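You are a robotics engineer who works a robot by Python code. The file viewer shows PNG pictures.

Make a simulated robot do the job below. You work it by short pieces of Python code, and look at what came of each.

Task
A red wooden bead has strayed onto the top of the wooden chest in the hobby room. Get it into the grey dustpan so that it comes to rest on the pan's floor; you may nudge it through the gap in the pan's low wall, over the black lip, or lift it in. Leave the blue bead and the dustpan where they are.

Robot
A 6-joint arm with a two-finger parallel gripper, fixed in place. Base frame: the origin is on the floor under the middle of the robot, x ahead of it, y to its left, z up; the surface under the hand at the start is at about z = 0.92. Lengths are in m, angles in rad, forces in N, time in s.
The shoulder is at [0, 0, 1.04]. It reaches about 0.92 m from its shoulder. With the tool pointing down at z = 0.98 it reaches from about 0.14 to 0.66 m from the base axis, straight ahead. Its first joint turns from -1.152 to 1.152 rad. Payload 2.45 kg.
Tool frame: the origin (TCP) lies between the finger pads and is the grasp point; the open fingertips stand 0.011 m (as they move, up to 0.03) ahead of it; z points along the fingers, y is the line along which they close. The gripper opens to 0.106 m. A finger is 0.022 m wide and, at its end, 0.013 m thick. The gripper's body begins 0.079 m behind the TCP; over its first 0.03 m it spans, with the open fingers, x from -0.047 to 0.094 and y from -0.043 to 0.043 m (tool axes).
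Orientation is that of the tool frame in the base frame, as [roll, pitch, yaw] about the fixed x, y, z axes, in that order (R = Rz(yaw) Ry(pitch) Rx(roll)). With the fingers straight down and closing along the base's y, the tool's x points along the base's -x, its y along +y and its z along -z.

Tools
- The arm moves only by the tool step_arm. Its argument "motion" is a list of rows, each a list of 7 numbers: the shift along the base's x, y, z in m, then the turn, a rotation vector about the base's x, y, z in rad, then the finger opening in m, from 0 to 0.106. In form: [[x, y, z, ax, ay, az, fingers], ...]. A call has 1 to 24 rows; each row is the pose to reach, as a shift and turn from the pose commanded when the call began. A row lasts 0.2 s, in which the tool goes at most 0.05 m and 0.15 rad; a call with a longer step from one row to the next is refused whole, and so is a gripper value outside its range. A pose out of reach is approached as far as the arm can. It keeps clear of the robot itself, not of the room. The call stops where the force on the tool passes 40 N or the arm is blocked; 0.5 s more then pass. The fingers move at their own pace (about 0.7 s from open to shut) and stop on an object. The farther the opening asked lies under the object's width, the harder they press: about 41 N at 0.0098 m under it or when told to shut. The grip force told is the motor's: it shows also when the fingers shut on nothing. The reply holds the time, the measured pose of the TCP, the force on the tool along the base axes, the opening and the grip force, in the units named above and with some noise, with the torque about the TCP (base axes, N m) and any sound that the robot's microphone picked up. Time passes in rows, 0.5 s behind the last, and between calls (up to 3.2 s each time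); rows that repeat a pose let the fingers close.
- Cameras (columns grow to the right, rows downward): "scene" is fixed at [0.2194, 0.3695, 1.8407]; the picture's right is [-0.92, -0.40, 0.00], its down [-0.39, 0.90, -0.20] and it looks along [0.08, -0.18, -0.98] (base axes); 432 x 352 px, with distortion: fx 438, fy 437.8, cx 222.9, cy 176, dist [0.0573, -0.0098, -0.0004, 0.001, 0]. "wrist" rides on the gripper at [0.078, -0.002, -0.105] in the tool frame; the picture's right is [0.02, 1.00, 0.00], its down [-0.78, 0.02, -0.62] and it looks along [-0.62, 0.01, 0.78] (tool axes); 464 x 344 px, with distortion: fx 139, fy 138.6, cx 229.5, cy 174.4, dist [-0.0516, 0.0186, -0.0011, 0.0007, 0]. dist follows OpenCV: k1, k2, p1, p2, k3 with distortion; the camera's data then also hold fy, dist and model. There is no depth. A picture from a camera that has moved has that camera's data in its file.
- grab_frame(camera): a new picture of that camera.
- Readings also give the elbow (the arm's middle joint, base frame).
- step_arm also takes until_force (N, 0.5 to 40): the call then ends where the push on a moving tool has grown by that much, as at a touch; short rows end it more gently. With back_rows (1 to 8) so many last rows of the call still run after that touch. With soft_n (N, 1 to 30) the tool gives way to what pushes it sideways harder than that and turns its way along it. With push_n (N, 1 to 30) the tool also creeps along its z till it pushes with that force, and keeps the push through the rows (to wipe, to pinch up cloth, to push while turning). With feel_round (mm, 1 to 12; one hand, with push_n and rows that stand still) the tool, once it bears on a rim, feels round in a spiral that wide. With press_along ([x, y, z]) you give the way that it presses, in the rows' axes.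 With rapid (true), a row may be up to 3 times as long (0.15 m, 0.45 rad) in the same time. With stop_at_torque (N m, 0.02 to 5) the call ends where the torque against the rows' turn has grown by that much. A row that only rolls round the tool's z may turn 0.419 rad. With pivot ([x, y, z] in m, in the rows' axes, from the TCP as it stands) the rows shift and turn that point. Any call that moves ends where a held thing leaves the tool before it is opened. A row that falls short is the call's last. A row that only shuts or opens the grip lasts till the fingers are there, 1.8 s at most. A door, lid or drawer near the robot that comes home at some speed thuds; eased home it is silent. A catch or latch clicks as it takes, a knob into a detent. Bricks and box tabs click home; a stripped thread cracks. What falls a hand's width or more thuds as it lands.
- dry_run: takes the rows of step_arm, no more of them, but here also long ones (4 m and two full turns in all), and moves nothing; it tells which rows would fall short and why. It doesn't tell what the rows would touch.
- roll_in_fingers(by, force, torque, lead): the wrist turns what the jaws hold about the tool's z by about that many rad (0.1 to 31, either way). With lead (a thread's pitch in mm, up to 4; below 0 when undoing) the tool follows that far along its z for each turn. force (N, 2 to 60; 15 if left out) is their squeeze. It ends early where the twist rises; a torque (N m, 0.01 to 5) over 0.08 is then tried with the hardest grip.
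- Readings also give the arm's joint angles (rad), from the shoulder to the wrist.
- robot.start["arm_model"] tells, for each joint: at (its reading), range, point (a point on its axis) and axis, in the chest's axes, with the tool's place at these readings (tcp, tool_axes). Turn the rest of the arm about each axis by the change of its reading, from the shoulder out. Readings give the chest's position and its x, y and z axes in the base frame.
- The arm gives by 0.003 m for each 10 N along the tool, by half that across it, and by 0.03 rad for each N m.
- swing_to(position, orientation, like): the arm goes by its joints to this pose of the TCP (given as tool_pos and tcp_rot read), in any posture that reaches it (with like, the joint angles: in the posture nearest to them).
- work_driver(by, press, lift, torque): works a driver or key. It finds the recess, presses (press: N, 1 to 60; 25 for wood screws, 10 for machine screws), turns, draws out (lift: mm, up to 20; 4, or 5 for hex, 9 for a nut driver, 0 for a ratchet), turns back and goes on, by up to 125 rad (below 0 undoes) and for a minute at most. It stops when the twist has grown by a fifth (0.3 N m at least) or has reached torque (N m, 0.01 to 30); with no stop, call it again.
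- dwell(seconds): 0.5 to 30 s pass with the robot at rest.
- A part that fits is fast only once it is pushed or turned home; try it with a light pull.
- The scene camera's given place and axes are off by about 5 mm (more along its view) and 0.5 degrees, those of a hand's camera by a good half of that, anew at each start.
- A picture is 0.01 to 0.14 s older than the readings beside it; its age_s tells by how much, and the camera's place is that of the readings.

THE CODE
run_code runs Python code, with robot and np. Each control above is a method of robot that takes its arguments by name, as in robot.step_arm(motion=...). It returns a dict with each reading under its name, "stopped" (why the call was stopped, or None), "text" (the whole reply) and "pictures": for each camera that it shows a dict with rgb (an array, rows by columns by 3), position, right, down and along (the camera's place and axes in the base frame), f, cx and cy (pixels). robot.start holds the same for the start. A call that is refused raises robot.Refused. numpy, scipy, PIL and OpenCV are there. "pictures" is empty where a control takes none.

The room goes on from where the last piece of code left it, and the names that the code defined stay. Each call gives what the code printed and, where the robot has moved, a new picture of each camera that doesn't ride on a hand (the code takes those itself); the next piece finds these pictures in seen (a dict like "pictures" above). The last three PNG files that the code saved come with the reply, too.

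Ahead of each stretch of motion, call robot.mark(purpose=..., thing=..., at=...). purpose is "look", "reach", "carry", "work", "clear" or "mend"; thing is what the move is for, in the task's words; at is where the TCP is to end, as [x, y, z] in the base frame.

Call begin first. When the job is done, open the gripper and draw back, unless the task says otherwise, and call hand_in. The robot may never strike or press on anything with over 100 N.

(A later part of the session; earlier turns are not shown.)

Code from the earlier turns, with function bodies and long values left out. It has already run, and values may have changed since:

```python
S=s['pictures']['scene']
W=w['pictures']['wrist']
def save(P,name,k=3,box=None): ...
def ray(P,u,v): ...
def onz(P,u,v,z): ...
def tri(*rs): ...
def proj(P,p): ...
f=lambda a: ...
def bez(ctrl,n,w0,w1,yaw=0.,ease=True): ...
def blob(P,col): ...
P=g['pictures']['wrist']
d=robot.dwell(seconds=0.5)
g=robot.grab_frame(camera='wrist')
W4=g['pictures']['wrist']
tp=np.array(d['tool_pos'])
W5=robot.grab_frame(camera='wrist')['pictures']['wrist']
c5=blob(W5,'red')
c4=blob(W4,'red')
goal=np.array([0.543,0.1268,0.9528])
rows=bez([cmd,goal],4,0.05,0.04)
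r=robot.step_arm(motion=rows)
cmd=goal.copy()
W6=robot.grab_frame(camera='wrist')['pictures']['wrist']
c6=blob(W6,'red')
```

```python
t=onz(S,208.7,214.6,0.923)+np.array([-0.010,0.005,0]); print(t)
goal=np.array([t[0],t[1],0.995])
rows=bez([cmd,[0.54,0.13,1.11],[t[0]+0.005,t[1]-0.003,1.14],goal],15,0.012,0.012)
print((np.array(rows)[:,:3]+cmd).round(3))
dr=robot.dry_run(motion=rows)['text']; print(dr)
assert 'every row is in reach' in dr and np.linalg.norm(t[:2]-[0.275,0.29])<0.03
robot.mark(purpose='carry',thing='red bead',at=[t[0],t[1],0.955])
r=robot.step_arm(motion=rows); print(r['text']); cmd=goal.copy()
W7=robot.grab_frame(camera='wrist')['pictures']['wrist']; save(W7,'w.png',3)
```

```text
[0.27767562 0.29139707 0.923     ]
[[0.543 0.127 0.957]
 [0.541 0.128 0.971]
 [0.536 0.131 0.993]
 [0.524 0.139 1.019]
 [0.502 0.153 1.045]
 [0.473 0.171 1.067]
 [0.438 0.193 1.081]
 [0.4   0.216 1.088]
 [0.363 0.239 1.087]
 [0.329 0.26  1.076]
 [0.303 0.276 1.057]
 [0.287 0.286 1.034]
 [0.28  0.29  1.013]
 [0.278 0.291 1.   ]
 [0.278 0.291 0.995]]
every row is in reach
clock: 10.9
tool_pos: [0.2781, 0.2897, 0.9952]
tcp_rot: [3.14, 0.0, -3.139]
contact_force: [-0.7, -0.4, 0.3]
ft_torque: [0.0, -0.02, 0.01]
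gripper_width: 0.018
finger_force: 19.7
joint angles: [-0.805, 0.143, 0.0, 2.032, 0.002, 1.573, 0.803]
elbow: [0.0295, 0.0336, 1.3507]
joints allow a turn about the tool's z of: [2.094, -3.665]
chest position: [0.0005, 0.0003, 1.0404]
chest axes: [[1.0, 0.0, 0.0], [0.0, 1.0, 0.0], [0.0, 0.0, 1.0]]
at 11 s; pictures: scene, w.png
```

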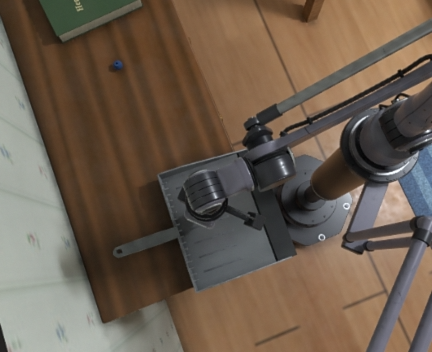

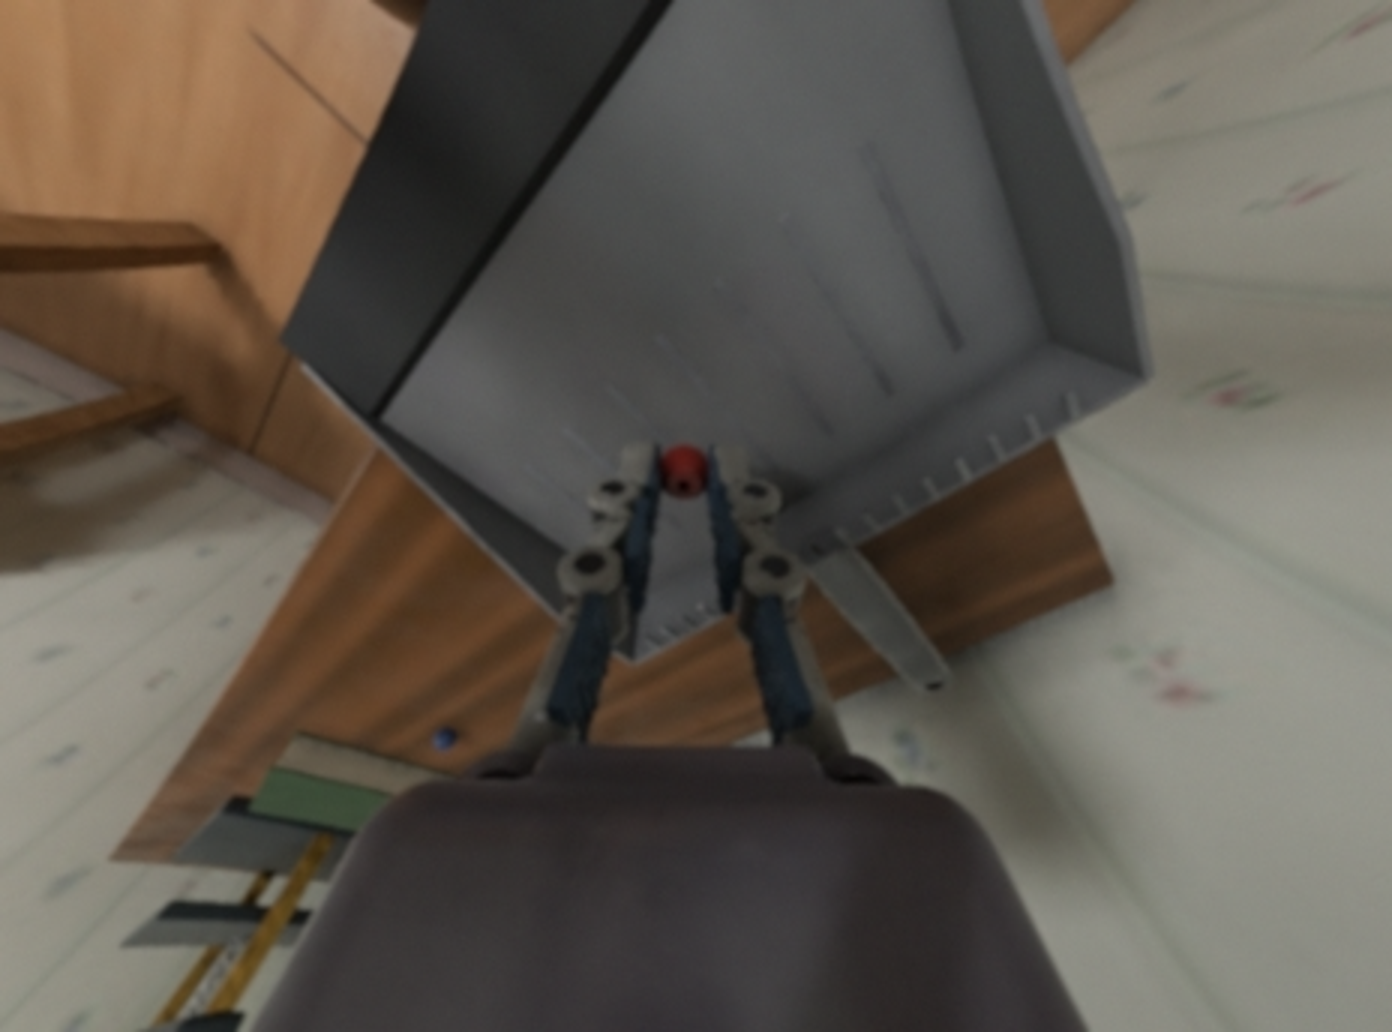

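```python
for k,(a,b) in {'rib end':((958,349),(924,216)),'rib2 end':((889,394),(893,243)),'rib start':((866,145),(886,114)),'lip in R':((383,417),(632,251)),'back R':((634,660),(750,409)),'back L':((1150,375),(1000,207))}.items(): print(k,tri(ray(W7,*f(a)),ray(W,*f(b))))
for a in ((866,145),(785,216),(719,282),(659,340),(612,388),(568,431),(958,349),(889,394),(829,435)): print(onz(W7,*f(a),.924).round(4))
print(proj(W7,[cmd[0],cmd[1],.923])*3)
```

```text
rib end (array([0.2472, 0.4082, 0.9107]), [0.0002, 0.0002])
rib2 end (array([0.2682, 0.3853, 0.9111]), [0.0016, 0.0016])
rib start (array([0.1835, 0.3498, 0.9162]), [0.0034, 0.0034])
lip in R (array([0.2779, 0.1538, 0.9286]), [0.001, 0.001])
back R (array([0.405 , 0.2641, 0.9658]), [0.0023, 0.0023])
back L (array([0.239 , 0.4373, 0.9685]), [0.0007, 0.0007])
[0.1825 0.3443 0.924 ]
[0.2018 0.3214 0.924 ]
[0.2227 0.3    0.924 ]
[0.2441 0.2772 0.924 ]
[0.2643 0.2566 0.924 ]
[0.2849 0.2344 0.924 ]
[0.2437 0.4    0.924 ]
[0.2637 0.3772 0.924 ]
[0.284  0.3551 0.924 ]
[690.96299729 416.73015081]
at 11 s; pictures: none, as the robot has not moved
```

```python
robot.mark(purpose='carry',thing='red bead',at=[cmd[0],cmd[1],0.954])
zs=[-0.01,-0.02,-0.028,-0.032,-0.035,-0.037,-0.0385,-0.040,-0.041,-0.042,-0.043,-0.044]
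r=robot.step_arm(motion=[[0,0,z,0,0,0,0.012] for z in zs],until_force=2.0); print(r['text'])
W8=robot.grab_frame(camera='wrist')['pictures']['wrist']; save(W8,'w.png',8,(150,90,310,220)); print(blob(W8,'red'))
```

```text
clock: 13.8
tool_pos: [0.278, 0.2917, 0.9556]
tcp_rot: [3.14, 0.0, -3.139]
contact_force: [-0.6, -0.2, 0.5]
ft_torque: [-0.01, 0.01, 0.0]
gripper_width: 0.018
finger_force: 19.6
joint angles: [-0.808, 0.213, 0.0, 2.173, 0.0, 1.573, 0.806]
elbow: [0.0469, 0.0469, 1.3473]
joints allow a turn about the tool's z of: [2.094, -3.665]
chest position: [0.0005, 0.0003, 1.0404]
chest axes: [[1.0, 0.0, 0.0], [0.0, 1.0, 0.0], [0.0, 0.0, 1.0]]
stopped in row 10: the force on the tool changed by as much as was asked; the commanded pose now lies on the row's line, as far along as the tool got
[(array([227.71, 154.69]), [222, 149, 11, 14, 99])]
at 14 s; pictures: scene, w.png
```

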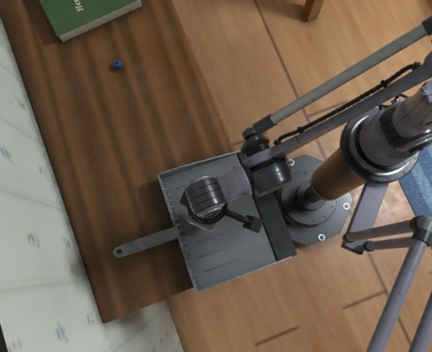

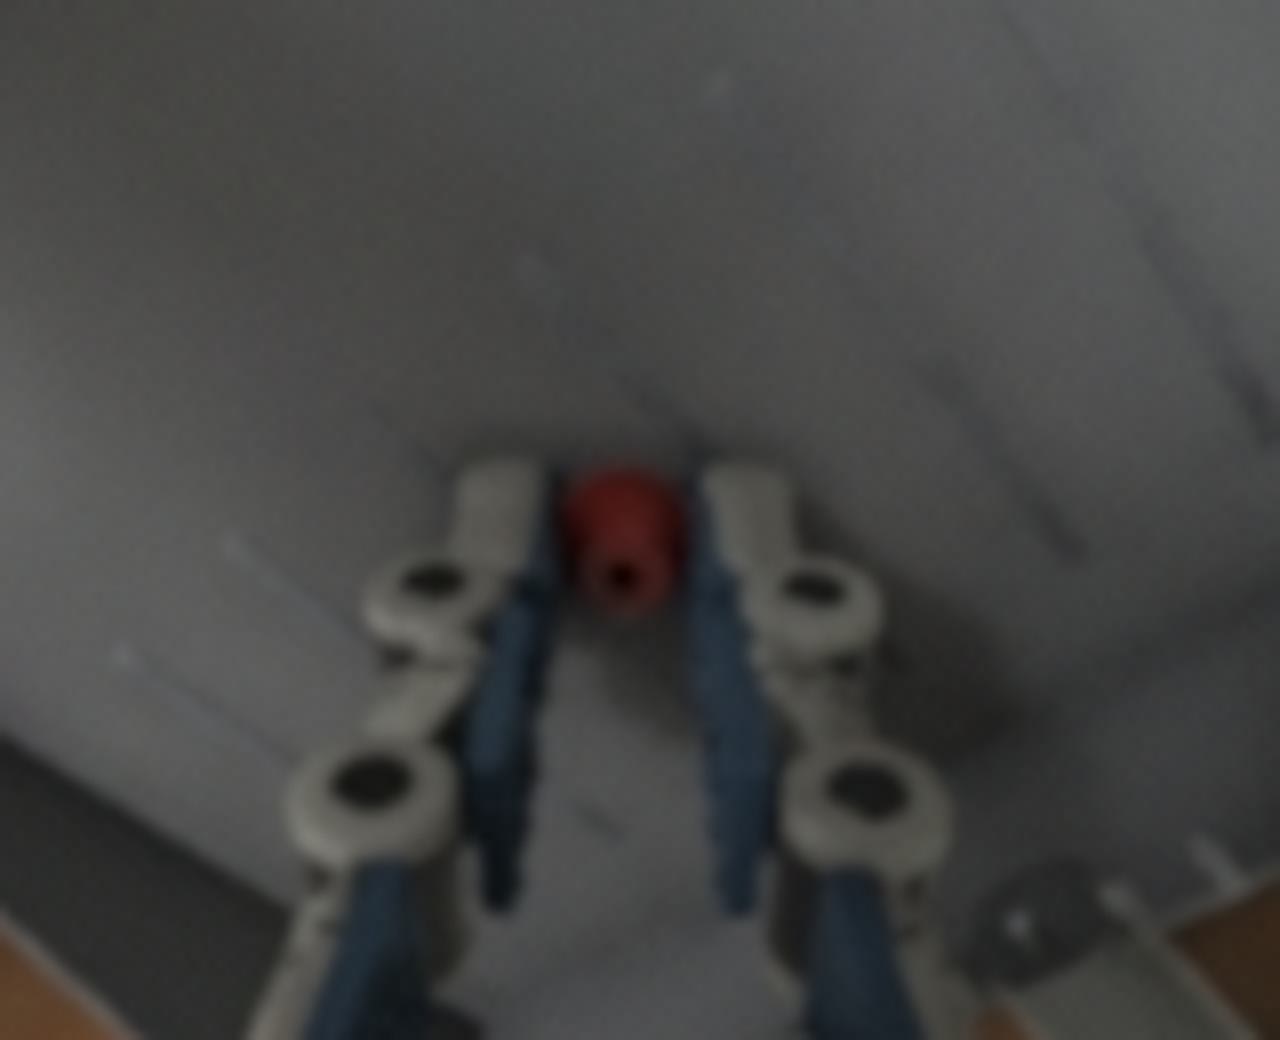

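```python
cmd=np.array([0.278,0.2915,0.9553]); goal=np.array([0.315,0.21,1.14])
robot.mark(purpose='clear',thing='red bead',at=goal.tolist())
rows=[[0,0,0,0,0,0,0.024],[0,0,0.001,0,0,0,0.04]]
up=bez([cmd,cmd+[0,0,0.08],cmd+[0,0,0.15],goal],8,0.04,0.106)
for q in up: q[6]=float(np.interp(q[2],[0,0.03,0.15],[0.042,0.05,0.106]))
r=robot.step_arm(motion=rows+up); print(r['text'])
W9=robot.grab_frame(camera='wrist')['pictures']['wrist']; save(W9,'w.png',3)
S9=robot.grab_frame(camera='scene')['pictures']['scene']; save(S9,'s.png',3)
for P in (W9,S9): print([(c,onz(P,*c,.932).round(4)) for c,st in blob(P,'red')])
```

```text
clock: 16.6
tool_pos: [0.3153, 0.2092, 1.1394]
tcp_rot: [3.138, 0.0, -3.139]
contact_force: [-0.3, 0.4, 0.0]
ft_torque: [-0.01, 0.01, 0.01]
gripper_width: 0.1058
finger_force: 0.1
joint angles: [-0.588, -0.028, 0.0, 1.524, 0.002, 1.573, 0.586]
elbow: [-0.0085, -0.0069, 1.3508]
joints allow a turn about the tool's z of: [2.269, -3.491]
chest position: [0.0005, 0.0003, 1.0404]
chest axes: [[1.0, 0.0, 0.0], [0.0, 1.0, 0.0], [0.0, 0.0, 1.0]]
[(array([269.25,  94.13]), array([0.2776, 0.2896, 0.932 ]))]
[(array([210.38, 213.89]), array([0.2844, 0.2845, 0.932 ]))]
at 17 s; pictures: scene, w.png, s.png
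```

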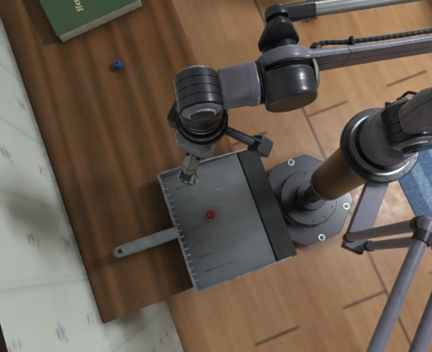

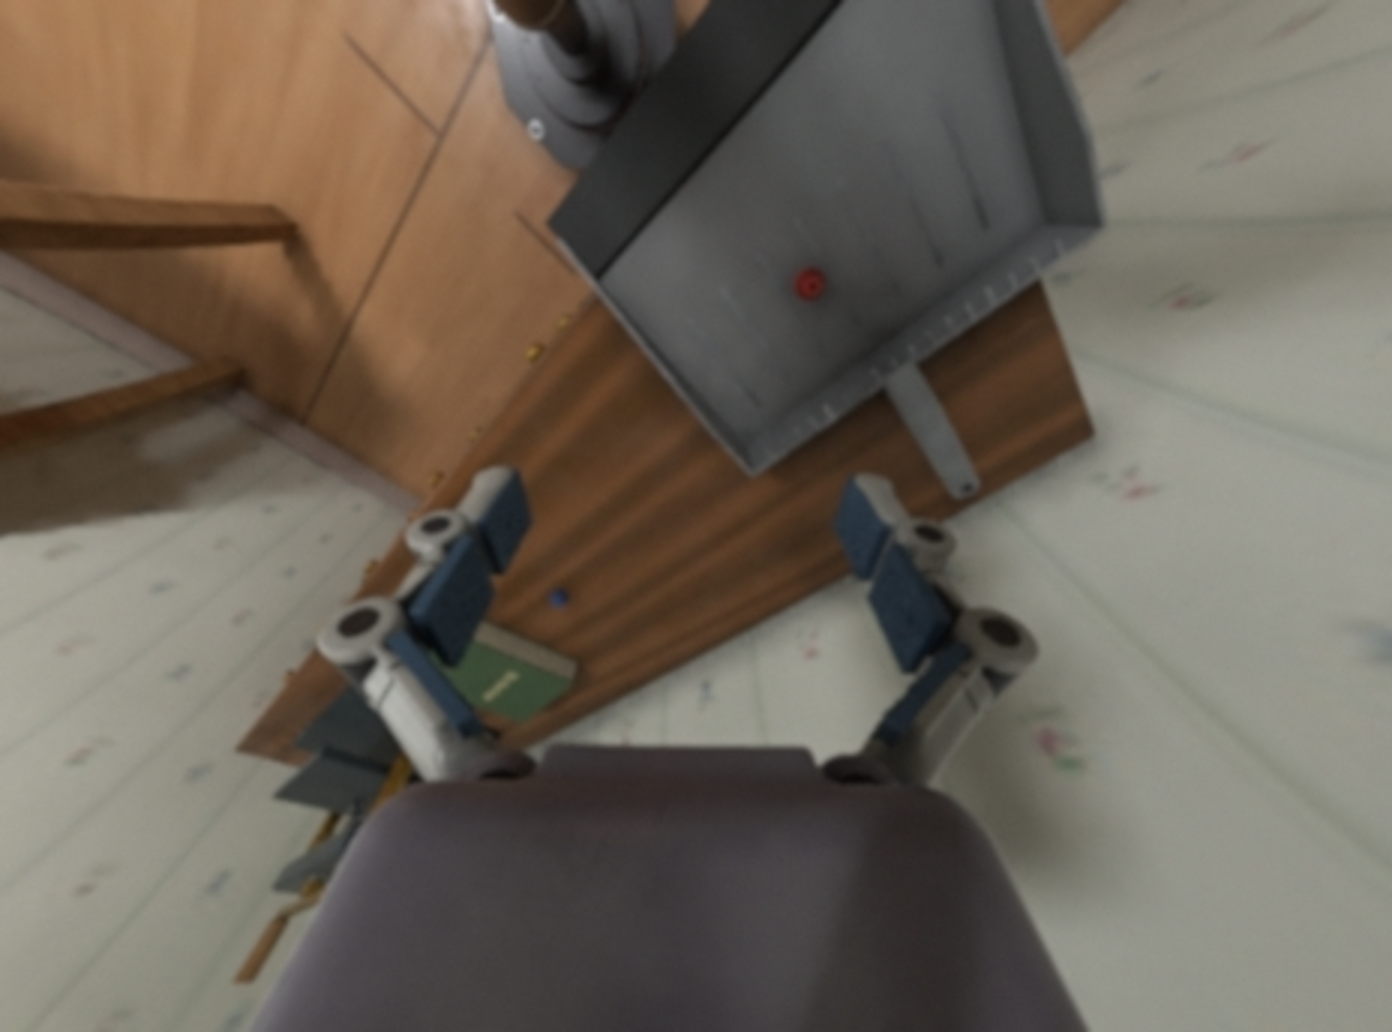

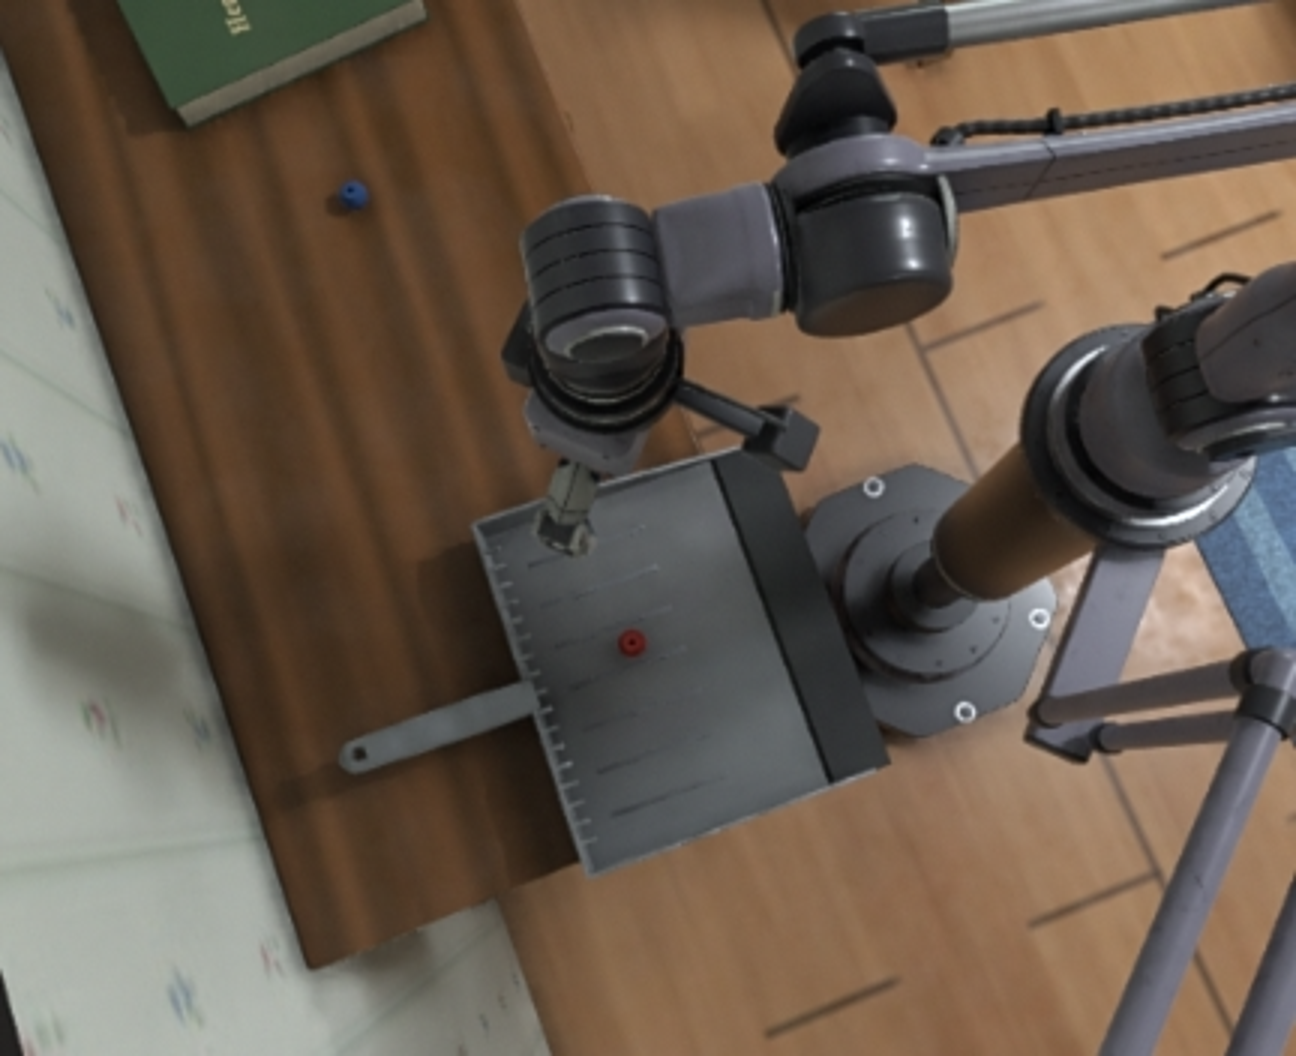

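```python
for cam in ('wrist','scene'):
    P=robot.grab_frame(camera=cam)['pictures'][cam]; print([(c,onz(P,*c,.932).round(4)) for c,st in blob(P,'red')])
print([c for c,st in blob(S,'blue') if c[0]<130 and c[1]<80],[c for c,st in blob(P,'blue') if c[0]<130 and c[1]<80])
```

```text
[(array([269.2 ,  93.96]), array([0.2773, 0.2895, 0.932 ]))]
[(array([210.33, 213.96]), array([0.2844, 0.2847, 0.932 ]))]
[array([117.44,  64.54])] [array([117.44,  64.54])]
at 17 s; pictures: none, as the robot has not moved
```

Request:
hand_in()

```text
Handed in.
```

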